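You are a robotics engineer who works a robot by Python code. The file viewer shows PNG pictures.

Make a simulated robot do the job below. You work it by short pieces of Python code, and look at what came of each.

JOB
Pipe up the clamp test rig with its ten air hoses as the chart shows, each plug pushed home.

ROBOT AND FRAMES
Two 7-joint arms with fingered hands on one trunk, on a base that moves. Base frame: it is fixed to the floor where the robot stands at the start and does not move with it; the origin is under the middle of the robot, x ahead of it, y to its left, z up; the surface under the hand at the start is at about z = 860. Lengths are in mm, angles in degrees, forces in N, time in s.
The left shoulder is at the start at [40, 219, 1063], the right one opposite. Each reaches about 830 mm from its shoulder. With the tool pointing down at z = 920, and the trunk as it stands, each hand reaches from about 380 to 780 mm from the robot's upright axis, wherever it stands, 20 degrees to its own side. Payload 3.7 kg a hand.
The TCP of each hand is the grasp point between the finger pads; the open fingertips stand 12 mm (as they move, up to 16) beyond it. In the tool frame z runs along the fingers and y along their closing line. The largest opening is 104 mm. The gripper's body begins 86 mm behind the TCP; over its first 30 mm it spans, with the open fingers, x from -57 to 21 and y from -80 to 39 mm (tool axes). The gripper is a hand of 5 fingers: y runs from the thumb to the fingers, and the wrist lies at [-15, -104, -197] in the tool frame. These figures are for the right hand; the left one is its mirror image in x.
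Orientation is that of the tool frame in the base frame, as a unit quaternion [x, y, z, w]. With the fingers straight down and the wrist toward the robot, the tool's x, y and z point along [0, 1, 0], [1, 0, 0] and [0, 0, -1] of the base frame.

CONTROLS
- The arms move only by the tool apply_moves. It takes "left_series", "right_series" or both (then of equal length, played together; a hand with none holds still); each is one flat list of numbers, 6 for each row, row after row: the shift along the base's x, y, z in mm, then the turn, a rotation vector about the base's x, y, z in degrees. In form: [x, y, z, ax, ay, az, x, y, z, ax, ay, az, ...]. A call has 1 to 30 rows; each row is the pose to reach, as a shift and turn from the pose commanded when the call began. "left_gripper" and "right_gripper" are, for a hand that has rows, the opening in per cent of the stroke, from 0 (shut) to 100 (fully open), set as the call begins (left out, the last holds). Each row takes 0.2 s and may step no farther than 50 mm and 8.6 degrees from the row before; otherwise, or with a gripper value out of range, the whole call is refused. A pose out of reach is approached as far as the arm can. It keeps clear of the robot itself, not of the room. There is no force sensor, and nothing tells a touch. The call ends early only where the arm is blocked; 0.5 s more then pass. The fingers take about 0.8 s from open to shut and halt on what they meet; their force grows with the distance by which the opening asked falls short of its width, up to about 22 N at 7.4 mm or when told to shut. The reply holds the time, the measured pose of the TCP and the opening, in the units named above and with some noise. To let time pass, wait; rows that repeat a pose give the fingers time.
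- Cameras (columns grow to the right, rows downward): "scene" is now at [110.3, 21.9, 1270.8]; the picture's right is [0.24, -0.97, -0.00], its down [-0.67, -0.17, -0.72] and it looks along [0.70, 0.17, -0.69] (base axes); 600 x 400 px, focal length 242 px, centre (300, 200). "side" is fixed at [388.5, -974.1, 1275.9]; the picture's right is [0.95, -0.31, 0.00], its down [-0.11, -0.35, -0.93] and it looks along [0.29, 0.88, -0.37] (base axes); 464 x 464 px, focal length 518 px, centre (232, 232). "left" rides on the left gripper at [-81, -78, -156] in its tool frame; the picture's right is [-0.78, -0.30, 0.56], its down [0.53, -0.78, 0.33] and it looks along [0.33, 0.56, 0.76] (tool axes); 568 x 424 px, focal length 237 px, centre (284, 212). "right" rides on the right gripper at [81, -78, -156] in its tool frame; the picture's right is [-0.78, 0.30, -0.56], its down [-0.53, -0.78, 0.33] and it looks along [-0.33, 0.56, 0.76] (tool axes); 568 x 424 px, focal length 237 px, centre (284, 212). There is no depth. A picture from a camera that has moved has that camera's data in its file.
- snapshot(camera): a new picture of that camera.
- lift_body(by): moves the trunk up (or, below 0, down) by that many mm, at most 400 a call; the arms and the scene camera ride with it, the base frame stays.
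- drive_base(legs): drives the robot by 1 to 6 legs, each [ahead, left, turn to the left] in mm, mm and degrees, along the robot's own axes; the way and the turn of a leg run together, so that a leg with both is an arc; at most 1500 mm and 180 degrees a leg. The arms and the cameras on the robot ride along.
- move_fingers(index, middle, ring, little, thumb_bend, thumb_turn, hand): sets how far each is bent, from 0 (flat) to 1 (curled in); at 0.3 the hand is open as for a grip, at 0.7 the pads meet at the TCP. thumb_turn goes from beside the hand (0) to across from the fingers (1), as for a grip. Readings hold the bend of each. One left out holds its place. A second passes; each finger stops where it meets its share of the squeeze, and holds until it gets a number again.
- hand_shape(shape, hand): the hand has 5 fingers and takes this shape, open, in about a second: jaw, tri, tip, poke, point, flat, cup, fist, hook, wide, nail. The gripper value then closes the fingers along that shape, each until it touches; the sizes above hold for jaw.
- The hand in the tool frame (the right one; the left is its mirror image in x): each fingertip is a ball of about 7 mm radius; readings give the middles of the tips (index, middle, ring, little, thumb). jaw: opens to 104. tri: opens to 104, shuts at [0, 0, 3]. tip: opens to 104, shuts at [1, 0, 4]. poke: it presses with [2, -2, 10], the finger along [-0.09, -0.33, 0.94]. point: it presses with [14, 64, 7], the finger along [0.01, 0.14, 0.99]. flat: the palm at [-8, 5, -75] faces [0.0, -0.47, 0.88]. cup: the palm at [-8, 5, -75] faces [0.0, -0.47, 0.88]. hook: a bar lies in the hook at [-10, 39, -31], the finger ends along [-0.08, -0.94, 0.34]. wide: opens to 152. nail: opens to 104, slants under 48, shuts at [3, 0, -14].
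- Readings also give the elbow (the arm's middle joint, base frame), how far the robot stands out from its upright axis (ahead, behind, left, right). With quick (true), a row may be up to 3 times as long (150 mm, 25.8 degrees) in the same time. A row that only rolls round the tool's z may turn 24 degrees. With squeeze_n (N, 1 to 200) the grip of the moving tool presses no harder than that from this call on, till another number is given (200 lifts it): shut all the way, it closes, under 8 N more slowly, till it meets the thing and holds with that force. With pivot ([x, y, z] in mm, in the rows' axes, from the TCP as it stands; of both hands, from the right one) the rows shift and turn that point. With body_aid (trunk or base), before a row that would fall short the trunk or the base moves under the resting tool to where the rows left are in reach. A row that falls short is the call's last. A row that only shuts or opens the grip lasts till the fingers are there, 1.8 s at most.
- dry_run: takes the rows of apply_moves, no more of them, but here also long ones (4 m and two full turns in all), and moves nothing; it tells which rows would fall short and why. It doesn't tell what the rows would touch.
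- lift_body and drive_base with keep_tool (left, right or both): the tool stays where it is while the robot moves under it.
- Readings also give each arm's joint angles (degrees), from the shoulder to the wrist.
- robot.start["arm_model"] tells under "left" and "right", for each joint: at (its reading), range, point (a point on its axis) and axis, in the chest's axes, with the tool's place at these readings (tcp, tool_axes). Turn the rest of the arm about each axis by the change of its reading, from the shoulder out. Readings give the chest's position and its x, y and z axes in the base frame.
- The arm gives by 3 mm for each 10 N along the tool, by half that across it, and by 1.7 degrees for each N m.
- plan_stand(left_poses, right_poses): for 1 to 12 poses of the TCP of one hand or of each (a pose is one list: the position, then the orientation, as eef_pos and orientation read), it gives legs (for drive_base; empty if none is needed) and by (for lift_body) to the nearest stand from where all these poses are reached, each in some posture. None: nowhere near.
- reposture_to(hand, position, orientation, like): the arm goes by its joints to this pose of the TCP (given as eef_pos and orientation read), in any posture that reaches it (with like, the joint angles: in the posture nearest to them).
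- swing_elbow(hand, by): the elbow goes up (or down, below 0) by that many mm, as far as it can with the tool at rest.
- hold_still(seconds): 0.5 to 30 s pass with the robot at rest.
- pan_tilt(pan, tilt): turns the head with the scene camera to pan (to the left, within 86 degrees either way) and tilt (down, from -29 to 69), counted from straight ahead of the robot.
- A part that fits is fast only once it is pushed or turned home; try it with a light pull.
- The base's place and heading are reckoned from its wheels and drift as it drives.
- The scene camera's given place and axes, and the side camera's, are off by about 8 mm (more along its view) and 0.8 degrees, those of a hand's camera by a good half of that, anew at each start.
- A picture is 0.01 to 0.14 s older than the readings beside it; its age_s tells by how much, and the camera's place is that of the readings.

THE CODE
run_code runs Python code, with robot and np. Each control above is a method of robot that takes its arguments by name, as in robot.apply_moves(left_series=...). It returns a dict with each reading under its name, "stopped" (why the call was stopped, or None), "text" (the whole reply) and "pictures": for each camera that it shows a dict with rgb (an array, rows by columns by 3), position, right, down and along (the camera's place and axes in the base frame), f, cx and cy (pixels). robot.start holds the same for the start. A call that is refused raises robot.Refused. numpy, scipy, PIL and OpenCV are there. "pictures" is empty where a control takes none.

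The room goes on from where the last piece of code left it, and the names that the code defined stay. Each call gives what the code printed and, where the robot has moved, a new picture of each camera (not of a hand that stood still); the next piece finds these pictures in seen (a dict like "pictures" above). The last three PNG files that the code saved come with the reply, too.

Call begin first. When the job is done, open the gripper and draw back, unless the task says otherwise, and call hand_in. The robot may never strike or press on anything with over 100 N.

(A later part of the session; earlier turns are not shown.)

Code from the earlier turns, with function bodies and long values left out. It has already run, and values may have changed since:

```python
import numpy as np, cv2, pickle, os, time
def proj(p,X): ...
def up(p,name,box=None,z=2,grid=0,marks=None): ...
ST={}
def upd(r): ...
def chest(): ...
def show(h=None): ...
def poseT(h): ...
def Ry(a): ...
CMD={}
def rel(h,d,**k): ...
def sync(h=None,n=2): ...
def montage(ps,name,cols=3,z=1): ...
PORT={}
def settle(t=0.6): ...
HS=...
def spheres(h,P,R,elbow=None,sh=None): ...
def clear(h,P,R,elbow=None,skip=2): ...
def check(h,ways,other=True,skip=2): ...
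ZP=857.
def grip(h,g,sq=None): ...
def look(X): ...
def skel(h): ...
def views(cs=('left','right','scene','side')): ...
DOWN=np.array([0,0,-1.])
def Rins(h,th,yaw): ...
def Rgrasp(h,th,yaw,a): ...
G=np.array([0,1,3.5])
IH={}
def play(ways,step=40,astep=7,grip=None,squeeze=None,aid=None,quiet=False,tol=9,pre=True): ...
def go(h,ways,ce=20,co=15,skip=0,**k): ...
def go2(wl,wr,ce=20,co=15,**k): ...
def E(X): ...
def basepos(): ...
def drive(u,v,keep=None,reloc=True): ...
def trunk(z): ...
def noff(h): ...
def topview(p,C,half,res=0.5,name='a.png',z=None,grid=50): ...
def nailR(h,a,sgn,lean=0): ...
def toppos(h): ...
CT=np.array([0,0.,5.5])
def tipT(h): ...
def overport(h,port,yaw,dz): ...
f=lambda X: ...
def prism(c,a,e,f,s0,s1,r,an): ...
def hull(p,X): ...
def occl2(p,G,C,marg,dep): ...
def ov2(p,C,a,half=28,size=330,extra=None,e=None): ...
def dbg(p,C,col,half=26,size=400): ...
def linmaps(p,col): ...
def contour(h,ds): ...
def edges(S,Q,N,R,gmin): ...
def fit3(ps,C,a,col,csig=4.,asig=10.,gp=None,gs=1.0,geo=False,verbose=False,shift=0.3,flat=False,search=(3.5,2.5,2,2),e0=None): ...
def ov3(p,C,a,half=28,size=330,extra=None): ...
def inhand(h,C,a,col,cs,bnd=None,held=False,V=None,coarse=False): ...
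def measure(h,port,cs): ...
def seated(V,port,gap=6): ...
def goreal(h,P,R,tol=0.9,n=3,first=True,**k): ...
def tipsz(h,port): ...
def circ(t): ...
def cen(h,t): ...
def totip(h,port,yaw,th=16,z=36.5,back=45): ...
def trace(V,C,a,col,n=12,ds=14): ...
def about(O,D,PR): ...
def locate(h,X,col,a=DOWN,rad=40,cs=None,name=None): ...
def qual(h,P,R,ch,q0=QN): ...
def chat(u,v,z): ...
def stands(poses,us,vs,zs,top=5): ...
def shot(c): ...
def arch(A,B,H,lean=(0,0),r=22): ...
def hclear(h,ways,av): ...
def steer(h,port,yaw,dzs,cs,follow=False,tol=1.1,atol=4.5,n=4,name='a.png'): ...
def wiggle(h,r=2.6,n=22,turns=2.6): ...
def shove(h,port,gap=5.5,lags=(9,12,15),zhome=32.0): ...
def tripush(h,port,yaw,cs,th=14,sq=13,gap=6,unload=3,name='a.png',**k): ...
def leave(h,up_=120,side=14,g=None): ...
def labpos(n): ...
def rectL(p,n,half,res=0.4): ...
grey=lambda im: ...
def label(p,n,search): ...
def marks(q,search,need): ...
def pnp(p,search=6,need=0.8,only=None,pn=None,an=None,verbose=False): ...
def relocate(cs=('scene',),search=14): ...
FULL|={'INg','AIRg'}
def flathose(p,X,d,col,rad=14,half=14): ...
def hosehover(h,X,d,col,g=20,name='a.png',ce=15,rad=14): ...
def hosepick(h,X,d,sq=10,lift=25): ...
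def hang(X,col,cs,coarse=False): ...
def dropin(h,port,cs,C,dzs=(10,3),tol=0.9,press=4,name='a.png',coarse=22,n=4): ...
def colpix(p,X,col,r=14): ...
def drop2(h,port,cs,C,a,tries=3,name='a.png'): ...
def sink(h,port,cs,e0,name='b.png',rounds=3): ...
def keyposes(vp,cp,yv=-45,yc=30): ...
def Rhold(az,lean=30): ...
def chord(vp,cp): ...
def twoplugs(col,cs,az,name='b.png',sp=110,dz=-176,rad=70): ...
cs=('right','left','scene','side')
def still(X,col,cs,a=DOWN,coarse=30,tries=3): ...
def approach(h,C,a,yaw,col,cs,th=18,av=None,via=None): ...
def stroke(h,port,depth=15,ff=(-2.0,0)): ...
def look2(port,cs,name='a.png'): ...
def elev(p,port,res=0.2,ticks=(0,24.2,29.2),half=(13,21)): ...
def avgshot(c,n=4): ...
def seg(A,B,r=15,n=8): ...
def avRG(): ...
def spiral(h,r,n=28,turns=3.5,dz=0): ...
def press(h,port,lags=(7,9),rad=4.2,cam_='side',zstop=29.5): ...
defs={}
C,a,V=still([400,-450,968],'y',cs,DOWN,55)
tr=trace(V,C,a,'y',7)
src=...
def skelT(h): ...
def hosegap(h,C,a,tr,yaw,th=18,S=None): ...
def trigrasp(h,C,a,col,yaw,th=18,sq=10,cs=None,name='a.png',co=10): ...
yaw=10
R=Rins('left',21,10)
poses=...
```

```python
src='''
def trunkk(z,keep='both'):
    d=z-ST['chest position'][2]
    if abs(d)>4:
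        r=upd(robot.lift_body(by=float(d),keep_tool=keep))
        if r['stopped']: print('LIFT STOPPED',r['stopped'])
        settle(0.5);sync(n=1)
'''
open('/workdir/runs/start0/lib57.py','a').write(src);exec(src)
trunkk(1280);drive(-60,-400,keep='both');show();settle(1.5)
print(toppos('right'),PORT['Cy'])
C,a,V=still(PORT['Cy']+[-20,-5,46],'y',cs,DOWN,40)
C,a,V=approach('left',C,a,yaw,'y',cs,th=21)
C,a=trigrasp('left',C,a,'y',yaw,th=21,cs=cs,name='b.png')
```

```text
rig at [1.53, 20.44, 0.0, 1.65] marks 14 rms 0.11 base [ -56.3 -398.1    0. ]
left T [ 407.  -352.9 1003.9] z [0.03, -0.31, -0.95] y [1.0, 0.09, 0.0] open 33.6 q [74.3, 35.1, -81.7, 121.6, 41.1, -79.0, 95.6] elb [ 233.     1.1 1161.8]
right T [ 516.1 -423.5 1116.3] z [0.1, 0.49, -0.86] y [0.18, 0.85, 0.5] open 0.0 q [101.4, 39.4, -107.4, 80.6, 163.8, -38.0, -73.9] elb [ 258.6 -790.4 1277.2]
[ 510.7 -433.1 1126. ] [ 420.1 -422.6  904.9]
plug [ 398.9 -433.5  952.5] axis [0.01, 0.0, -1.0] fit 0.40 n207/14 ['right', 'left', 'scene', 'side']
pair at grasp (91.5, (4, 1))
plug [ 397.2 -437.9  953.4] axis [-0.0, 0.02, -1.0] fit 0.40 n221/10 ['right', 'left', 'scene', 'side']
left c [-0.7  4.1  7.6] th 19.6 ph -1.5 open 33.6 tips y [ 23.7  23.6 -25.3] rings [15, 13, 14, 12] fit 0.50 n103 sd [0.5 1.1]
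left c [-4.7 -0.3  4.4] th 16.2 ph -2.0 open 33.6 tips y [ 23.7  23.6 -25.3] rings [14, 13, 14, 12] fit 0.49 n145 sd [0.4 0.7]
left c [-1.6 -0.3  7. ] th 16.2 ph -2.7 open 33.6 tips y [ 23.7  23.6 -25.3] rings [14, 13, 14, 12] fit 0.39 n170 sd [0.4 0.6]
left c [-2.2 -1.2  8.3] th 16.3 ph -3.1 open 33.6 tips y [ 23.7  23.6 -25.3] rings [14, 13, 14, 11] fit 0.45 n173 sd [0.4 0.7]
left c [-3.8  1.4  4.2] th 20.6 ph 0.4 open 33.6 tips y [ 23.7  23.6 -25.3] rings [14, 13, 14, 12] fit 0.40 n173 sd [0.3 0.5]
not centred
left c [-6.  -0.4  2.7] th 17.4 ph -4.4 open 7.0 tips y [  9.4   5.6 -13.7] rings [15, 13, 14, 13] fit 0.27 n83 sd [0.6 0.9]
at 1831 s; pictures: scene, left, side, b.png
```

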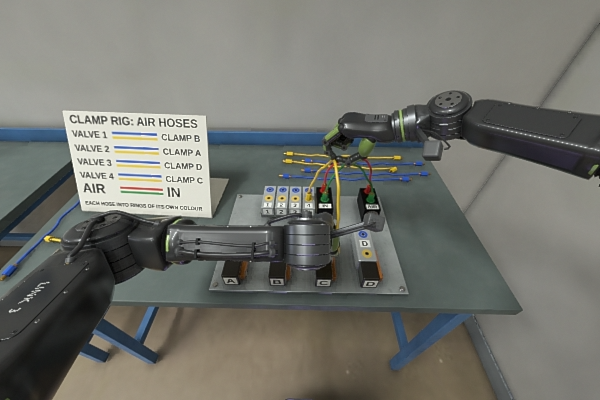

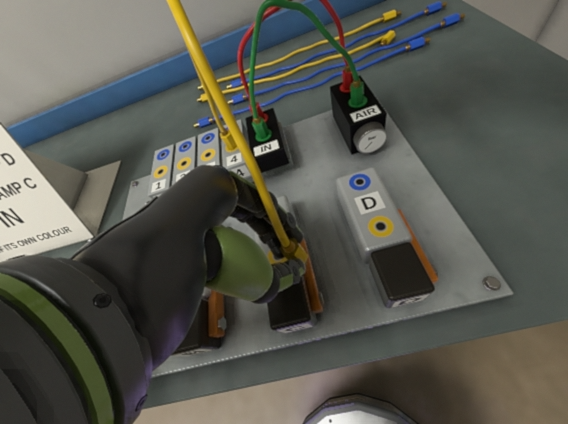

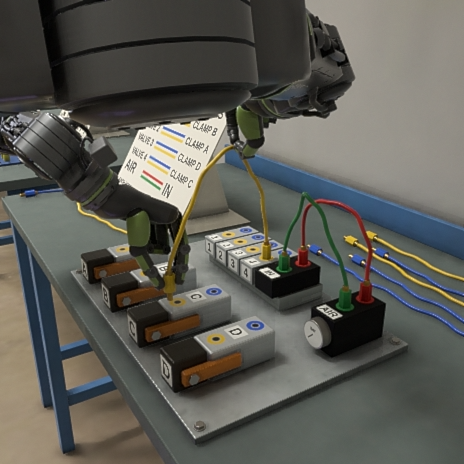

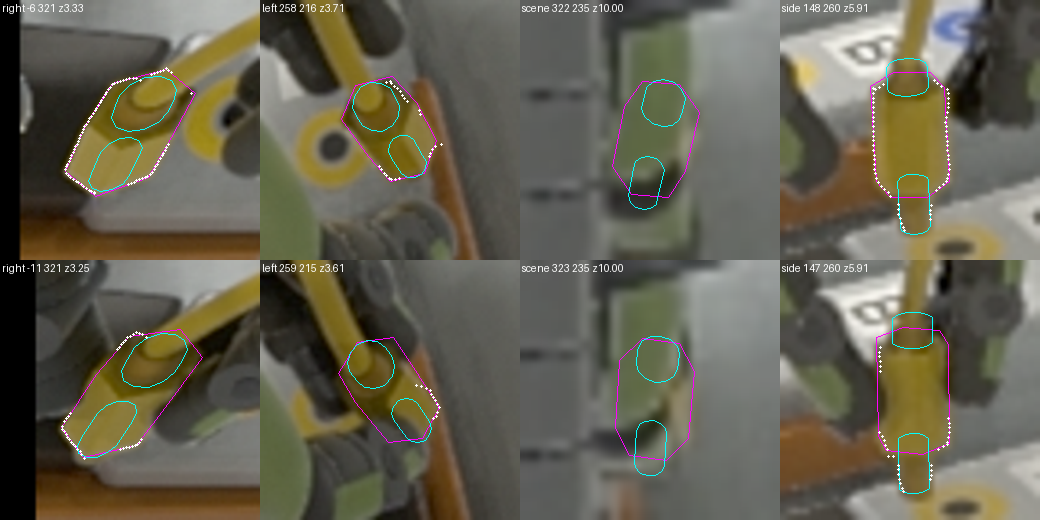

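```python
go2([overport('left','Cy',yaw,16)],[(CMD['right'][0]+[0,0,-12],CMD['right'][1])],ce=4,step=15);settle()
e,V=steer('left','Cy',yaw,[9,3],cs)
```

```text
tip-port [-1.7  0.1 13.2] tilt 1.9 c [-3.2 -1.   3.6] th 16 ph -5 fit 0.41 n70 lag [-0.1 -0.9 -1.1] [15, 9, 13, 12]
tip-port [-0.1  1.4  7.1] tilt 5.6 c [-2.3 -0.1  5.2] th 13 ph -8 fit 0.50 n68 lag [-0.8  0.1 -1. ] [15, 9, 12, 12]
tip-port [-0.  -0.5  4.3] tilt 5.7 c [-2.3 -0.   3.8] th 13 ph -8 fit 0.50 n62 lag [-0.8 -0.1 -0.8] [16, 10, 12, 12]
tip-port [ 0.8 -0.7  3.2] tilt 1.7 c [-2.2 -1.4  3.8] th 12 ph -8 fit 0.31 n51 lag [ 1.2 -0.6 -0.5] [14, 7, 11, 12]
tip-port [-1.4  0.9  2.6] tilt 2.7 c [-2.9  0.4  3.3] th 17 ph -7 fit 0.45 n42 lag [-1.6 -1.5 -0.6] [13, 7, 11, 12]
tip-port [ 0.3 -0.3  3.1] tilt 1.6 c [-1.6  0.5  3.2] th 12 ph -8 fit 0.46 n56 lag [-1.2 -0.7 -1.9] [14, 7, 11, 13]
=> e [ 0.  -0.3  3. ] tilt 0.4
at 1839 s; pictures: scene, right, left, side, a.png
```

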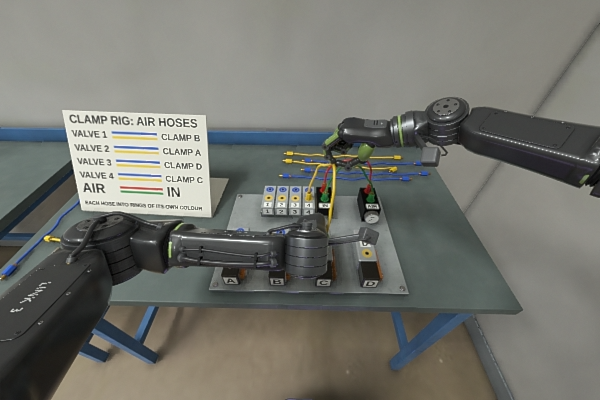

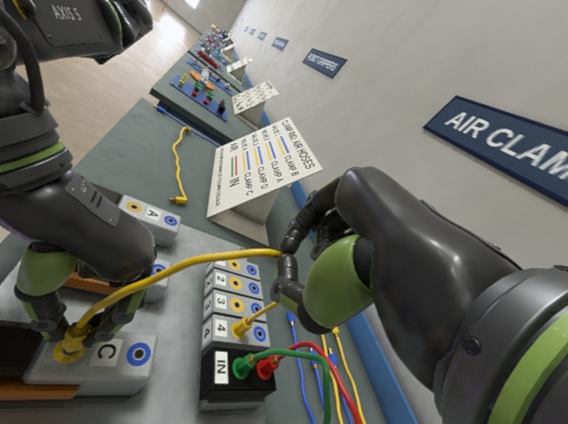

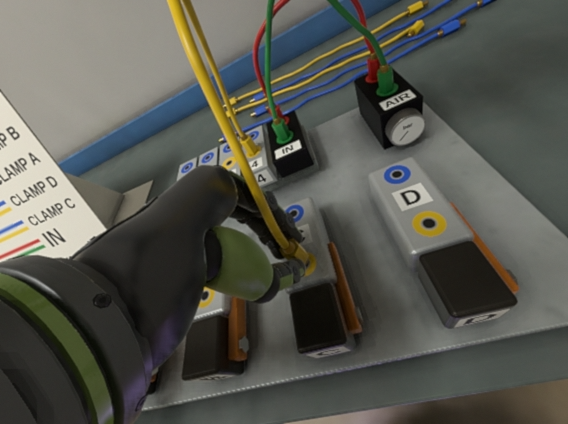

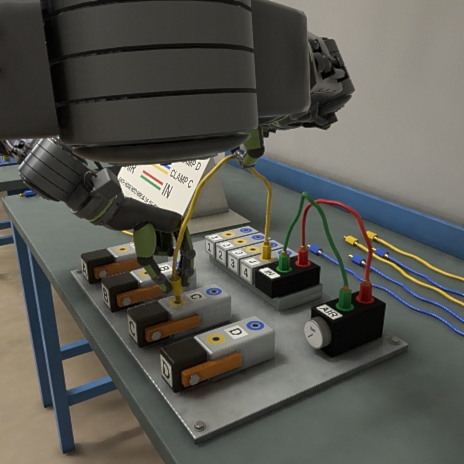

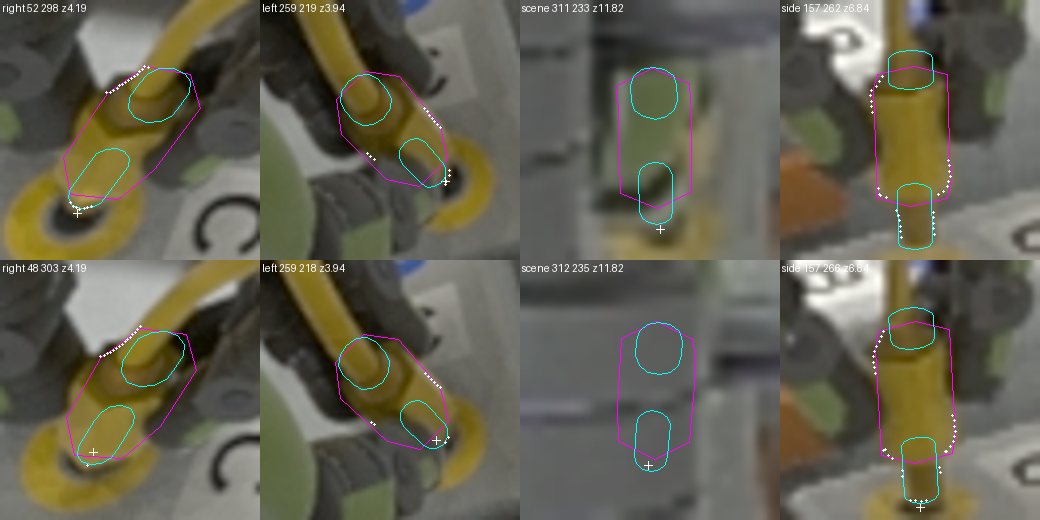

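```python
P,R=CMD['left'];tip=P+R@tipT('left')
Rn=Ry(4)@R
play({'left':[(tip-Rn@tipT('left'),Rn)]},step=10,astep=3);settle()
e,tl,V,im=measure('left','Cy',cs);montage(im,'a.png',4)
e=sink('left','Cy',cs,e)
```

```text
tip-port [ 0.2 -0.4  3.9] tilt 4.8 c [-1.8  0.9  3.8] th 12 ph -8 fit 0.40 n57 lag [-2.3  0.  -0.9] [14, 7, 12, 12]
[ 0.3 -1.1 -3.2] lag 0.8 | [ 0.1  1.8 -6.4] lag 1.1
tip-port [-0.8  2.  -6.2] tilt 5.1 c [-2.9  0.3  3.9] th 15 ph -8 fit 0.50 n43 lag [-1.5  0.7 -0.1] [15, 9, 12, 11]
at 1852 s; pictures: scene, left, side, a.png, b.png
```

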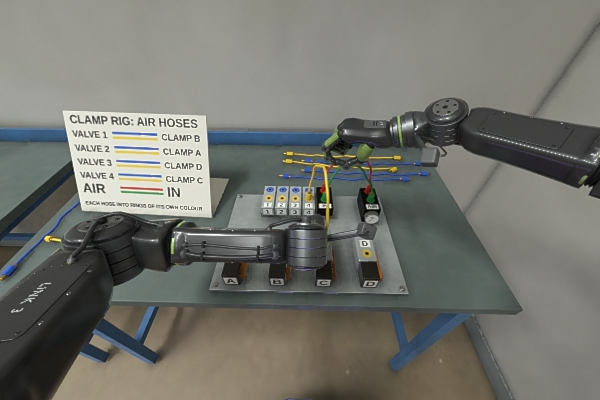

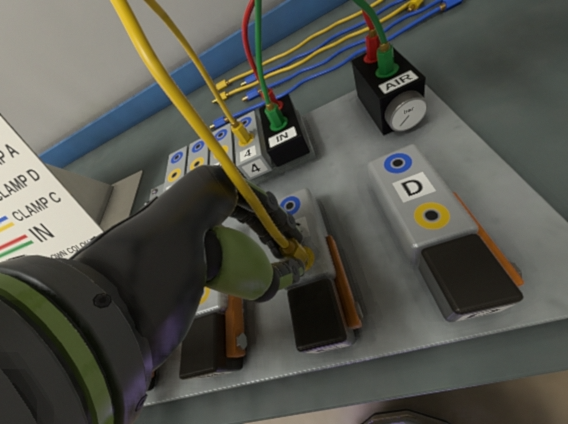

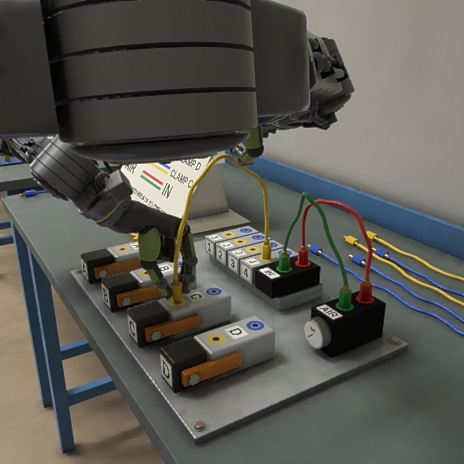

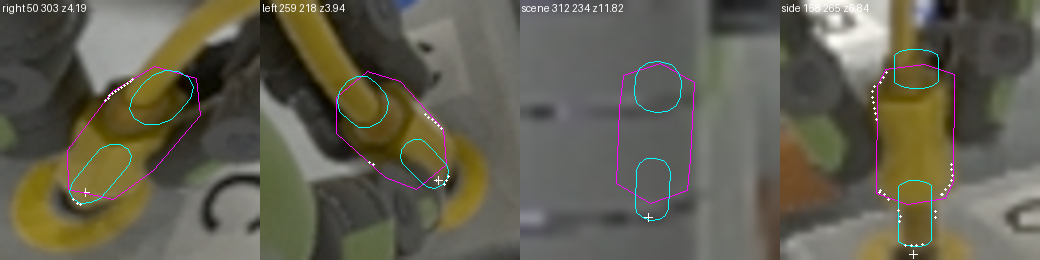

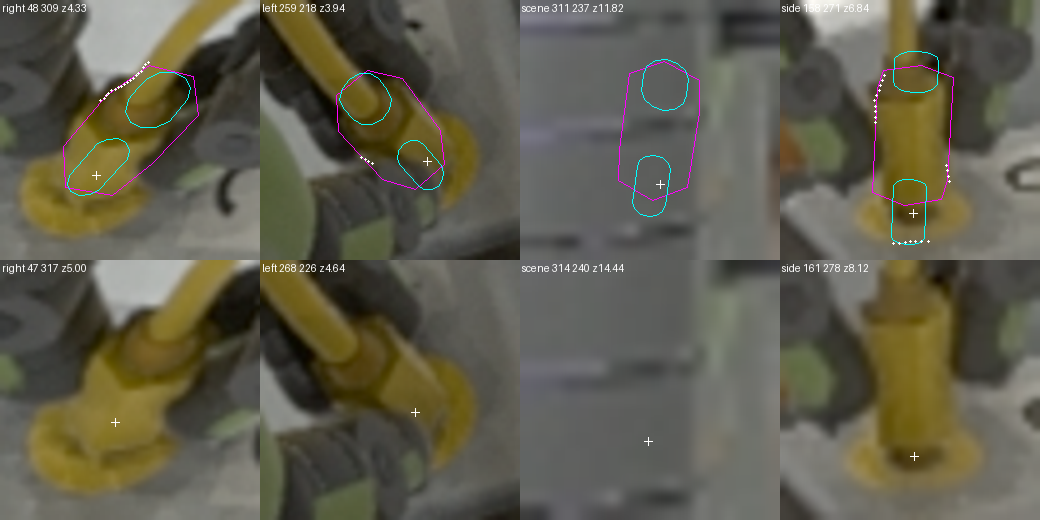

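```python
src='''
def home(h,port,yaw,th=14,gap=6,unload=1,ref='INg',cams=('side',),name='a.png',**k):
    if unload: rel(h,[0,0,unload],step=4)
    grip(h,24);settle(0.5)
    Rp=Rins(h,th,yaw);goreal(h,PORT[port]+[0,0,gap+31.5]-Rp@[0,1.5,3.7],Rp,step=10,astep=4)
    grip(h,0,13);settle(0.5)
    ims=press(h,port,**k);grip(h,24);settle(0.5)
    for c in cams:
        p=avgshot(c);ims+=[elev(p,port)]+([elev(p,ref)] if c=='side' else [])
    montage(ims,name,8)
'''
open('/workdir/runs/start0/lib57.py','a').write(src);exec(src)
home('left','Cy',yaw,th=15,cams=('side','right','left'))
```

```text
c[-0.3 -0.4] z39.1 | p lag5 z35.5 r9.6 c[1.6 0.1] | w lag5 z33.8 r9.7 c[1.4 2.8] | p lag9 z32.9 r9.5 c[2.7 2.2] | w lag8 z32.0 r9.9 c[ 0.2 -0.2]
at 1889 s; pictures: scene, left, side, a.png
```

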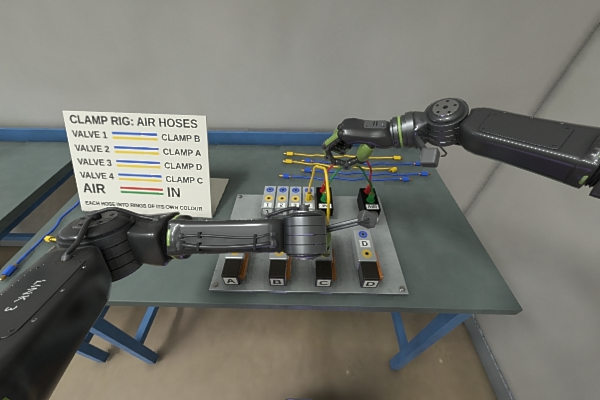

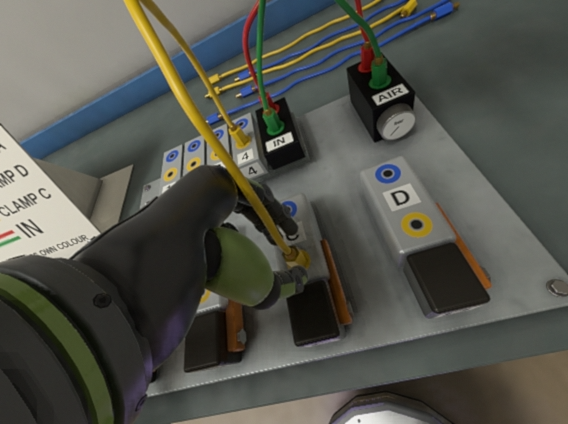

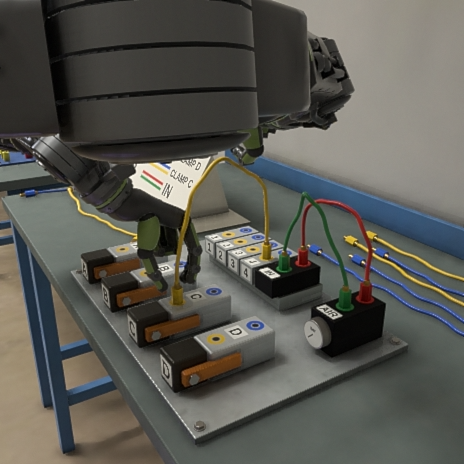

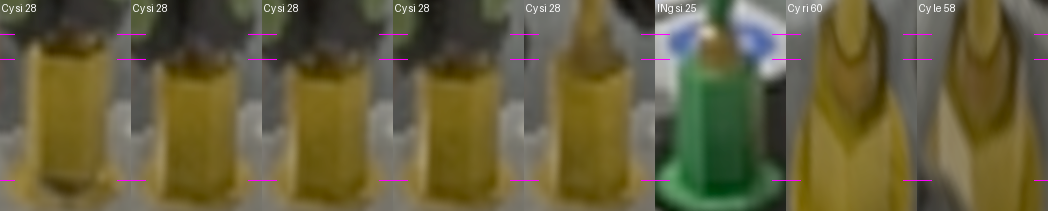

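```python
FULL.add('Cy')
leave('left',60,40);settle()
p=shot('right');up(p,'a.png',None,2);print(ST['right_fingertips'],toppos('right'))
```

```text
[[5.2, 1.8, -13.6], [-8.0, -2.7, -57.1], [-24.2, -5.6, -64.1], [-37.3, -5.8, -69.4], [1.2, -6.1, -14.4]] [ 510.5 -433.3 1116.3]
at 1894 s; pictures: scene, left, side, a.png
```

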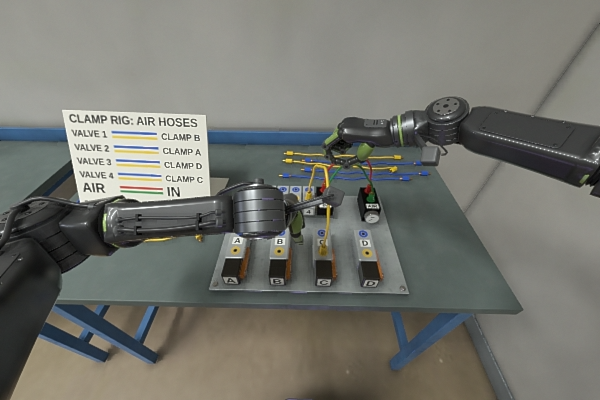

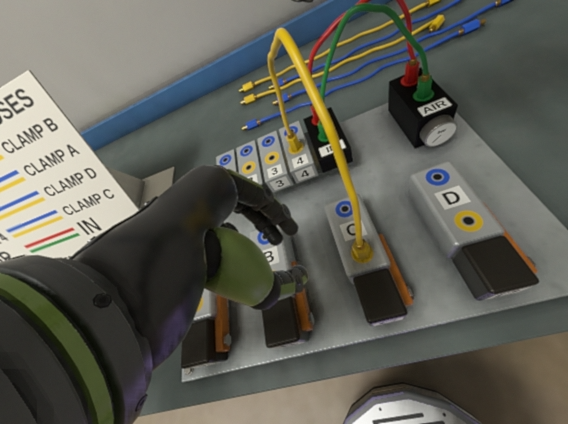

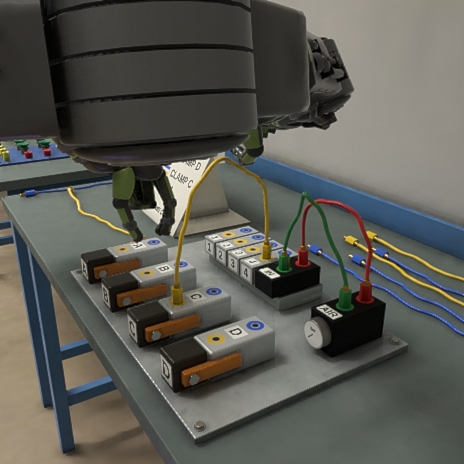

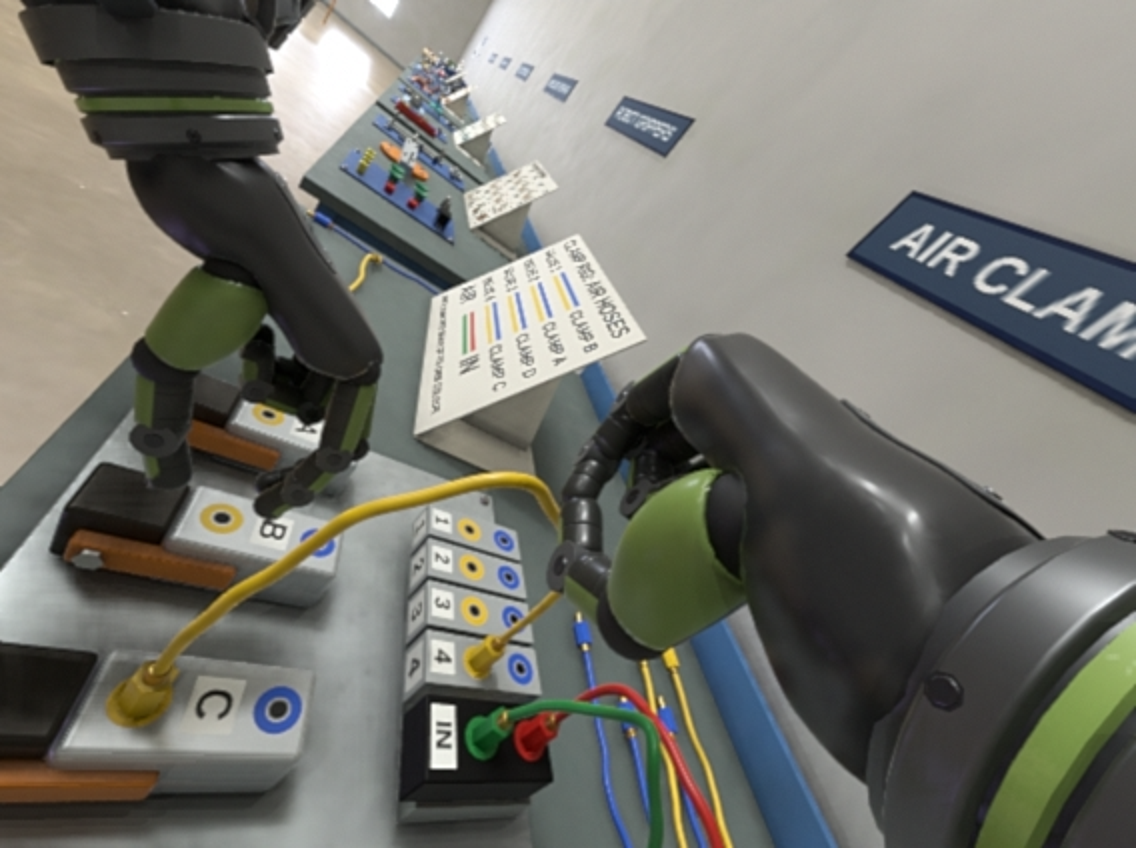

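```python
P,R=CMD['right'];go('right',[(P-R[:,2]*40+[0,0,10],R),(P+[0,-90,130],R)],grip=0)
P,R=CMD['left'];go('left',[(P+[-10,50,90],R),([380,-230,1230],Rins('left',25,-20))]);sync();show()
look(E([700,-500,880]));V=views(('scene','side','right'))
topview(V['scene'],[840,-520],(330,140),0.7,'a.png')
AV={'g':arch(PORT['INg']+[0,0,30],PORT['AIRg']+[0,0,30],105,(-5,10),8),'r':arch(PORT['INr']+[0,0,30],PORT['AIRr']+[0,0,30],95,(15,0),8),'4y':arch(PORT['4y']+[0,0,30],PORT['Cy']+[0,0,30],165,(0,10),8)}
ims=[up(V[c],None,None,2,marks=proj(V[c],np.vstack(list(AV.values()))[:,:3])) for c in('side','scene')]
montage([ims[0].crop((250,250,850,750)),ims[1].crop((400,250,900,750))],'b.png',2)
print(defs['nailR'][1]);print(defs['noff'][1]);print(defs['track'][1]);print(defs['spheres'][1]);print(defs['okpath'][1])
```

```text
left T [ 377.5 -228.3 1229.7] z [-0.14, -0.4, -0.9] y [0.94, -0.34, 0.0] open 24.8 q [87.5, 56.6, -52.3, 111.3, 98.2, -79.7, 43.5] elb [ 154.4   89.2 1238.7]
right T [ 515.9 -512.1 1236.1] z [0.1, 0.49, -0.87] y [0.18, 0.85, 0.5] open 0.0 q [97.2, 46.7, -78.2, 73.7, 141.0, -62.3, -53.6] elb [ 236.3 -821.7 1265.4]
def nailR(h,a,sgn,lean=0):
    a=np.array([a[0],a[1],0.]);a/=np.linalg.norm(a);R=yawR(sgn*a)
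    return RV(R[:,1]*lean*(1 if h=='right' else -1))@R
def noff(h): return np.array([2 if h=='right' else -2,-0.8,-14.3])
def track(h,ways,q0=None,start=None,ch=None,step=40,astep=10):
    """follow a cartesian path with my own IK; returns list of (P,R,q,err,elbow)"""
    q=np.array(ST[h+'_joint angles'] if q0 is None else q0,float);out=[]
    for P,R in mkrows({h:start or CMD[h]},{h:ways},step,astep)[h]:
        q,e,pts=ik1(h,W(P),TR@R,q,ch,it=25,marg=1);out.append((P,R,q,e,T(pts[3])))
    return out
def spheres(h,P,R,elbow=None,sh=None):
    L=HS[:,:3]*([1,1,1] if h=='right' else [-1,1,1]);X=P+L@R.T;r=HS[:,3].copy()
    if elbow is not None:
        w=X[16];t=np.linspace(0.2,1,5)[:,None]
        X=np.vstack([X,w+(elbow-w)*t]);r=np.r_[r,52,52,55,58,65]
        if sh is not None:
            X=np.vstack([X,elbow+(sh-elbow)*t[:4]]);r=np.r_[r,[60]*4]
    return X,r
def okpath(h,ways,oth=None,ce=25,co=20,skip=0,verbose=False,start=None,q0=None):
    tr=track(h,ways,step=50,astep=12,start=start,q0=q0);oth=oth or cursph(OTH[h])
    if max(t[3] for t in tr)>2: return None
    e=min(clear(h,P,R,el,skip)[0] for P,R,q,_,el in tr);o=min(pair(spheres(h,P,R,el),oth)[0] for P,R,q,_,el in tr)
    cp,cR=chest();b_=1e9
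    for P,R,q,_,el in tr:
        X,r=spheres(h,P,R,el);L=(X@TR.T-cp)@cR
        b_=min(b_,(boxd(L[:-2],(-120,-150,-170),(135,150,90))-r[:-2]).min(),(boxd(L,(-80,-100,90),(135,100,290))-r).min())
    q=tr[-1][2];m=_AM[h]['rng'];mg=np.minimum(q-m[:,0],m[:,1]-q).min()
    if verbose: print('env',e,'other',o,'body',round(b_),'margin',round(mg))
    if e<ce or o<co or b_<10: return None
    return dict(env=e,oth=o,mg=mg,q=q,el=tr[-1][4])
at 1903 s; pictures: scene, right, left, side, a.png, b.png
```

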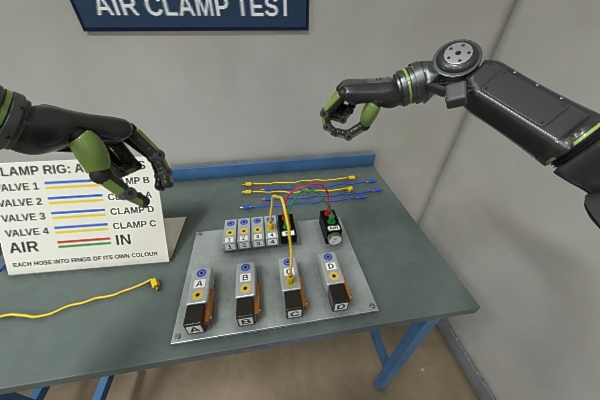

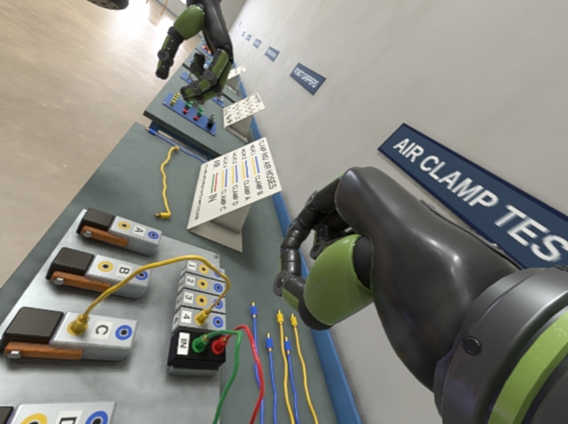

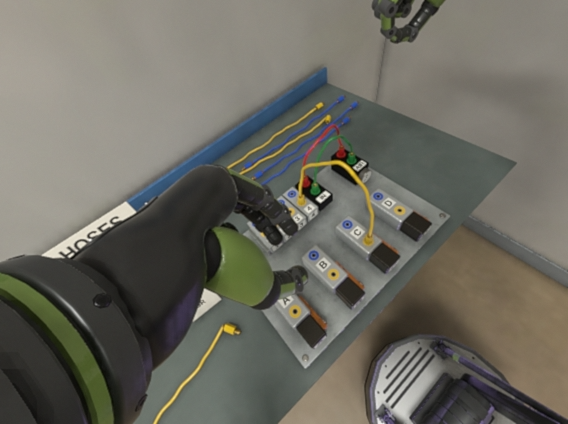

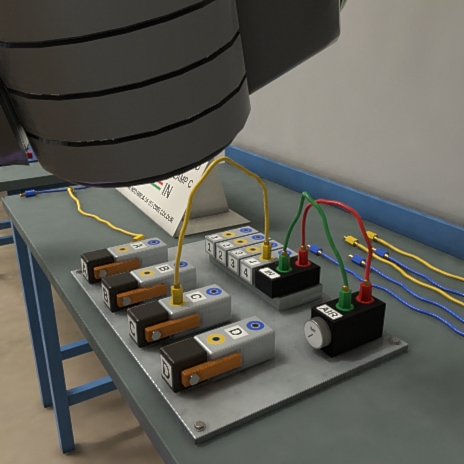

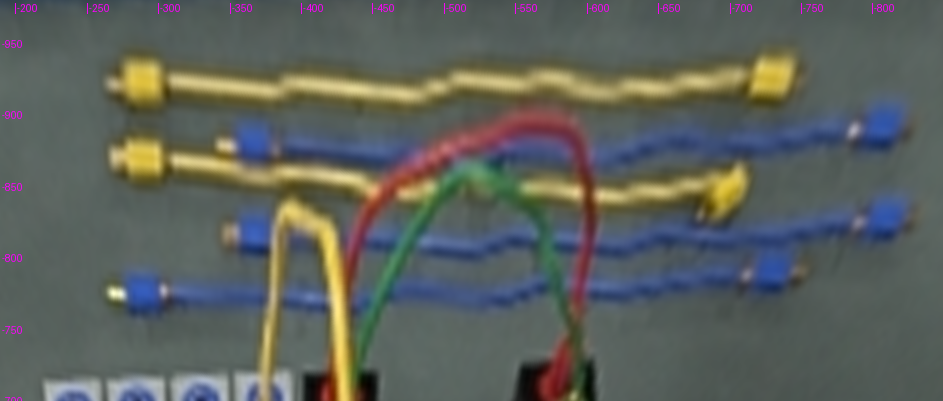

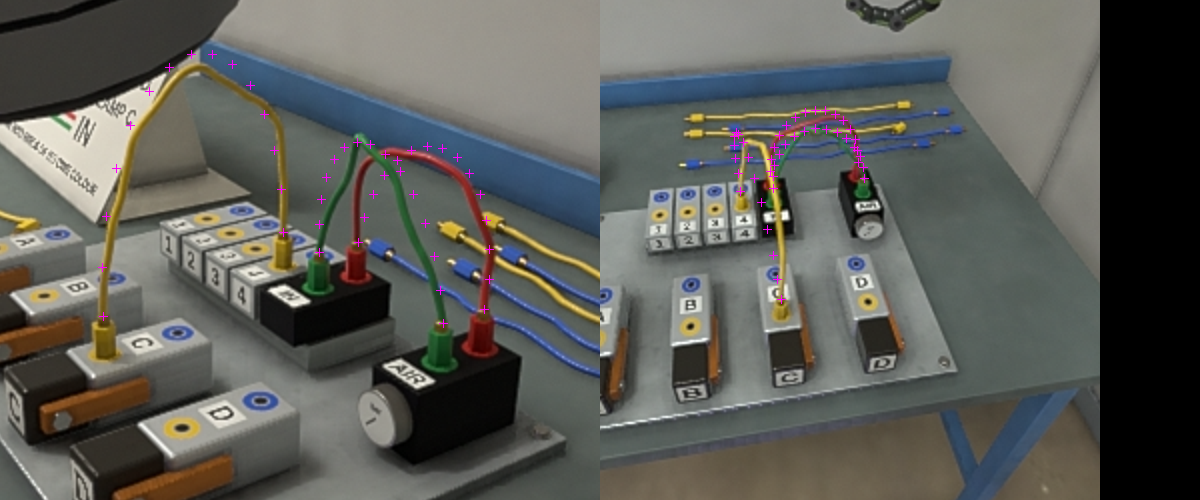

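```python
def avall(): return np.vstack(list(AV.values()))
def gapav(X,r,av): return (np.linalg.norm(X[:,None]-av[None,:,:3],axis=2)-r[:,None]-av[None,:,3]).min()
print(HS)
for nm,X in(('B1',[775,-510]),('B2',[812,-588])):
  for pitch in(0,8,14):
    out=[]
    for u in(100,140,180,220):
      for v in(-560,-480,-400):
        for z in(1140,1190,1240):
          R=Ry(pitch)@nailR('right',[0,1,0],1);P=np.r_[X,ZP]-R@noff('right')
          m,q,el=qual('right',P,R,chat(u,v,z))
          if m<8: continue
          S=spheres('right',P,R,el);out.append((round(gapav(*S,avall())),round(m),u,v,z,np.round(el).tolist(),clear('right',P,R,el,2)[:2]))
    out.sort(key=lambda o:-o[0]-0.3*min(o[1],20));print(nm,pitch,np.round(R[:,2],2),*out[:2],sep='\n  ')
```

```text
[[   0.   14.    3.    8.]
 [   0.  -14.    2.    8.]
 [   3.   26.  -20.   10.]
 [   8.   36.  -48.   12.]
 [  10.   32.  -82.   16.]
 [   0.  -26.  -24.   11.]
 [   2.  -38.  -54.   17.]
 [   0.  -42.  -85.   21.]
 [ -12.   22.  -40.   14.]
 [ -28.   20.  -45.   14.]
 [ -45.   16.  -55.   14.]
 [ -22.   24.  -75.   22.]
 [ -42.   15.  -85.   17.]
 [ -15.  -10. -105.   38.]
 [ -15.  -45. -125.   36.]
 [ -15.  -70. -152.   42.]
 [ -15. -104. -197.   62.]
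 [  86.  -86. -167.   26.]
 [  45.  -95. -180.   20.]]
B1
  0
  [ 0.  0. -1.]
  (-53, 22, 100, -560, 1140, [466.0, -735.0, 1063.0], (2.7, 'table'))
  (-53, 35, 100, -480, 1140, [462.0, -732.0, 1058.0], (2.7, 'table'))
B1
  8
  [-0.1  0.  -1. ]
  (-24, 24, 100, -480, 1140, [467.0, -707.0, 1070.0], (-1.1, 'table'))
  (-24, 32, 100, -400, 1140, [455.0, -690.0, 1067.0], (-1.1, 'table'))
B1
  14
  [-0.2  0.  -1. ]
  (-2, 22, 140, -480, 1240, [493.0, -703.0, 1124.0], (-4.0, 'table'))
  (-2, 28, 180, -560, 1140, [548.0, -766.0, 1065.0], (-4.0, 'table'))
B2
  0
  [ 0.  0. -1.]
  (16, 27, 100, -480, 1140, [459.0, -757.0, 1062.0], (2.7, 'table'))
  (16, 21, 100, -480, 1190, [455.0, -744.0, 1090.0], (2.7, 'table'))
B2
  8
  [-0.1  0.  -1. ]
  (40, 26, 140, -560, 1140, [509.0, -791.0, 1069.0], (-1.1, 'table'))
  (40, 21, 140, -560, 1190, [503.0, -780.0, 1096.0], (-1.1, 'table'))
B2
  14
  [-0.2  0.  -1. ]
  (57, 35, 180, -560, 1140, [547.0, -811.0, 1068.0], (-4.0, 'table'))
  (57, 31, 180, -560, 1190, [541.0, -802.0, 1095.0], (-4.0, 'table'))
at 1903 s; pictures: none, as the robot has not moved
```

```python
go('left',(CMD['left'][0]+[-20,0,90],CMD['left'][1]))
go('right',([540,-530,1270],nailR('right',[0,1,0],1)))
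drive(115,-480);trunk(1160);show()
X=E([812,-588,0])[:2] if False else np.array([812.,-588])
R=nailR('right',[0,1,0],1)
w=[(np.array([800,-606,1130.]),R),(np.array([812,-606,960.]),R)]
print(hclear('right',w,avall()));check('right',w)
go('right',w,grip=20)
X,d=hosehover('right',X,[0,1,0],'b')
p=pnp(shot('right'),4);topview(p,[812,-588],(120,80),0.3,'b.png',grid=20)
```

```text
rig at [-0.63, 23.69, 0.0, 1.91] marks 19 rms 0.05 base [ 109.8 -477.3    0. ]
left T [ 526.9 -303.7 1244.9] z [-0.14, -0.4, -0.9] y [0.94, -0.33, 0.0] open 24.8 q [100.2, 51.2, -50.5, 103.3, 104.0, -90.1, 46.4] elb [ 339.5   -3.7 1209.6]
right T [ 709.4 -603.9 1196.5] z [0.0, 0.0, -1.0] y [1.0, 0.01, 0.0] open 0.0 q [132.7, 28.9, -114.3, 78.2, 98.7, -71.0, 48.7] elb [ 389.2 -817.4 1349.9]
78.0
right ikerr 0.0 env (120.0, 'table', 2) other (200.3, (17, 3)) q [ 104.9   20.8 -122.4   61.4   87.2  -46.6   50.6] elb [ 466.1 -771.9 1228.2]
hose [ 812.6 -588.   853. ] [0.18, 0.98, 0.0] peak 95 n 57
at 1923 s; pictures: scene, right, left, side, a.png, b.png
```

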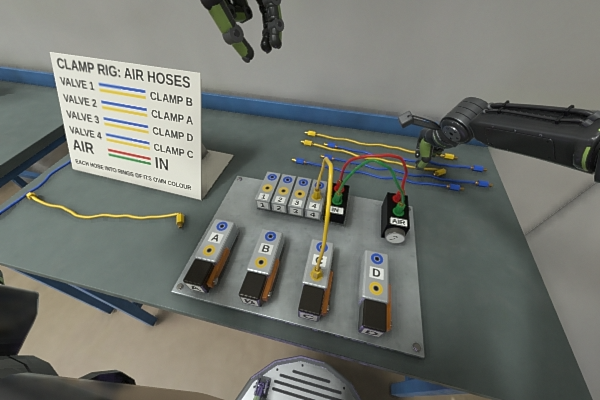

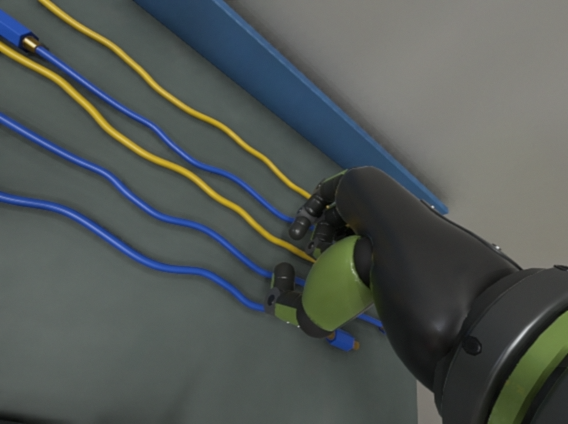

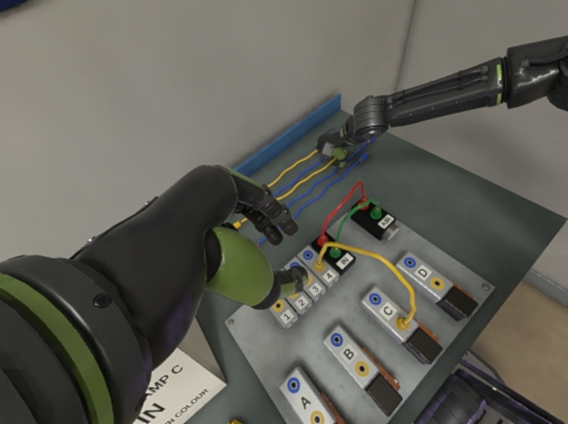

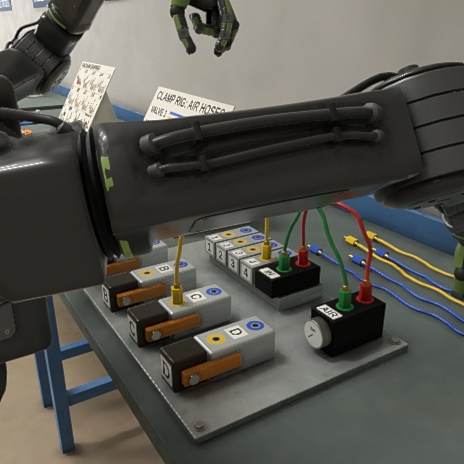

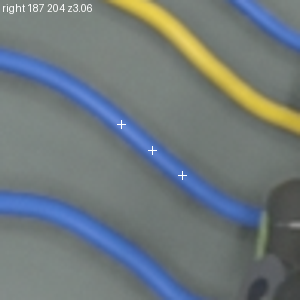

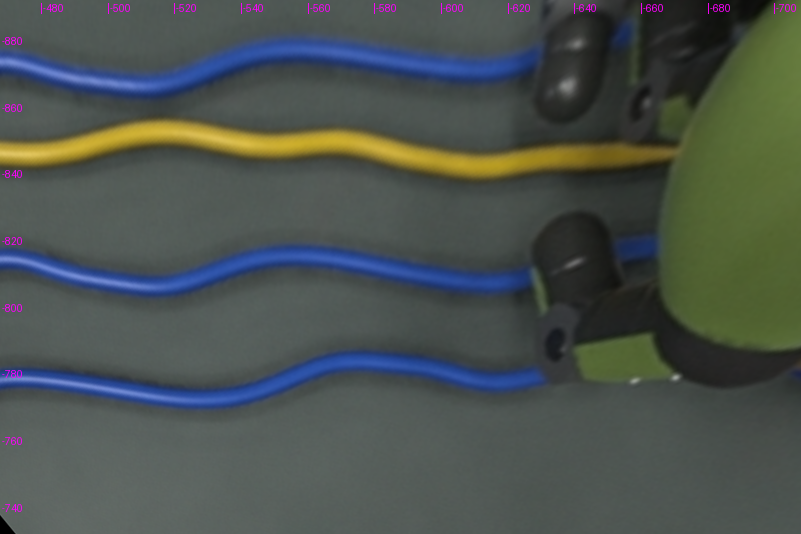

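```python
grip('right',15);print(ST['right_fingertips'])
hosepick('right',X,d,sq=12,lift=30)
p=pnp(shot('right'),4);up(p,'a.png',(120,100,420,350),3)
```

```text
[[3.2, 14.9, -13.3], [-9.2, -3.6, -47.4], [-25.6, -7.6, -56.1], [-36.6, -7.8, -62.2], [2.5, -16.2, -15.2]]
down -2 [0.6 1.9 1.8]
open 0.0 [  3.1   2.6 -13.2] [  2.6 -11.4 -15. ] gap 14.0
at 1933 s; pictures: scene, right, side, a.png
```

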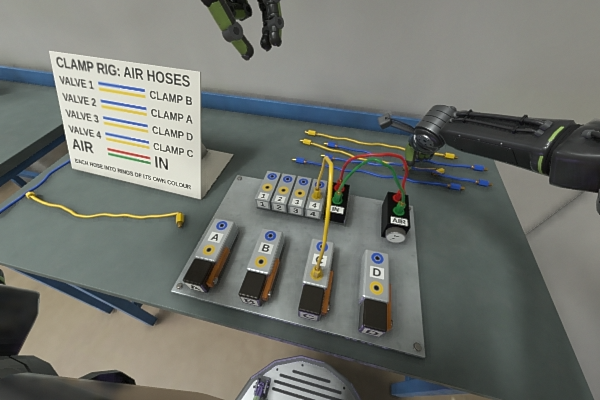

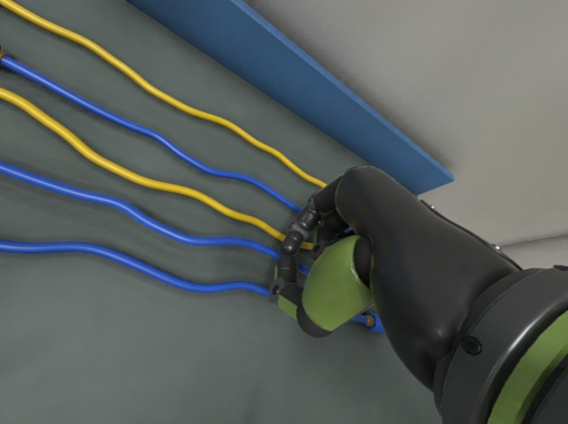

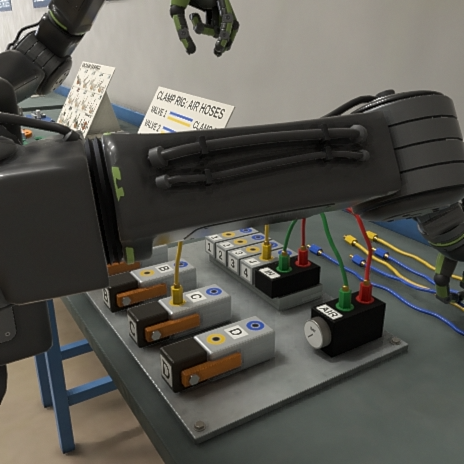

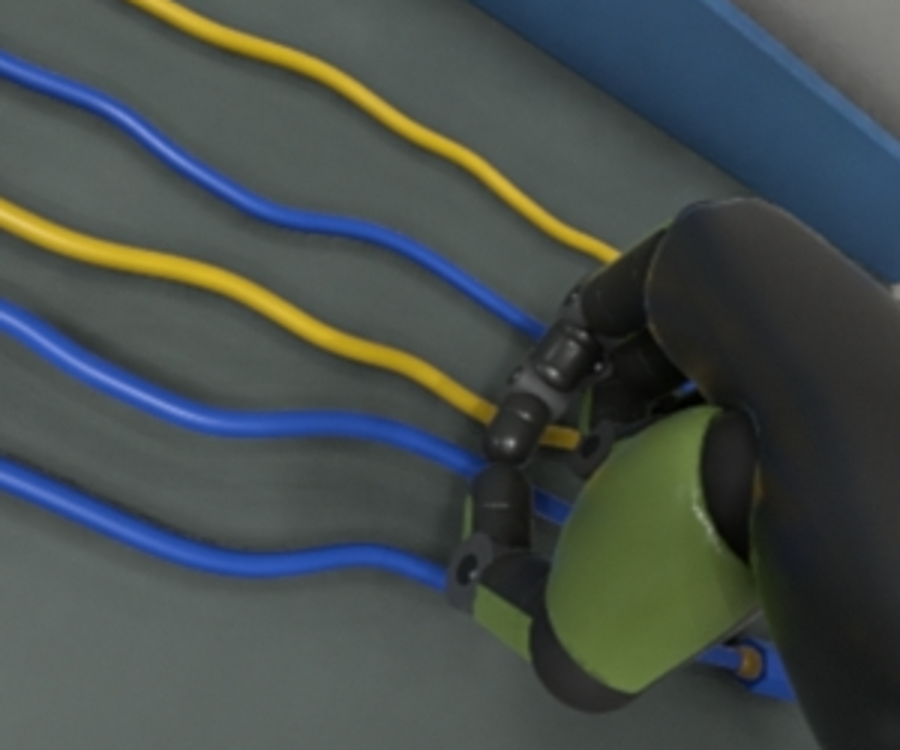

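```python
rel('right',[0,0,90],step=10);settle()
print(ST['right_fingertips'])
p=shot('scene');a1=up(p,None,(290,90,510,230),4)
rel('right',[0,0,170],step=12);settle(1)
p=shot('scene');a2=up(p,None,(290,40,510,230),4);montage([a1,a2],'a.png',2)
```

```text
[[5.2, 2.3, -12.6], [-7.6, -1.9, -58.8], [-24.5, -4.0, -64.9], [-36.7, -4.8, -69.9], [1.7, -11.0, -13.6]]
at 1940 s; pictures: scene, right, side, a.png
```

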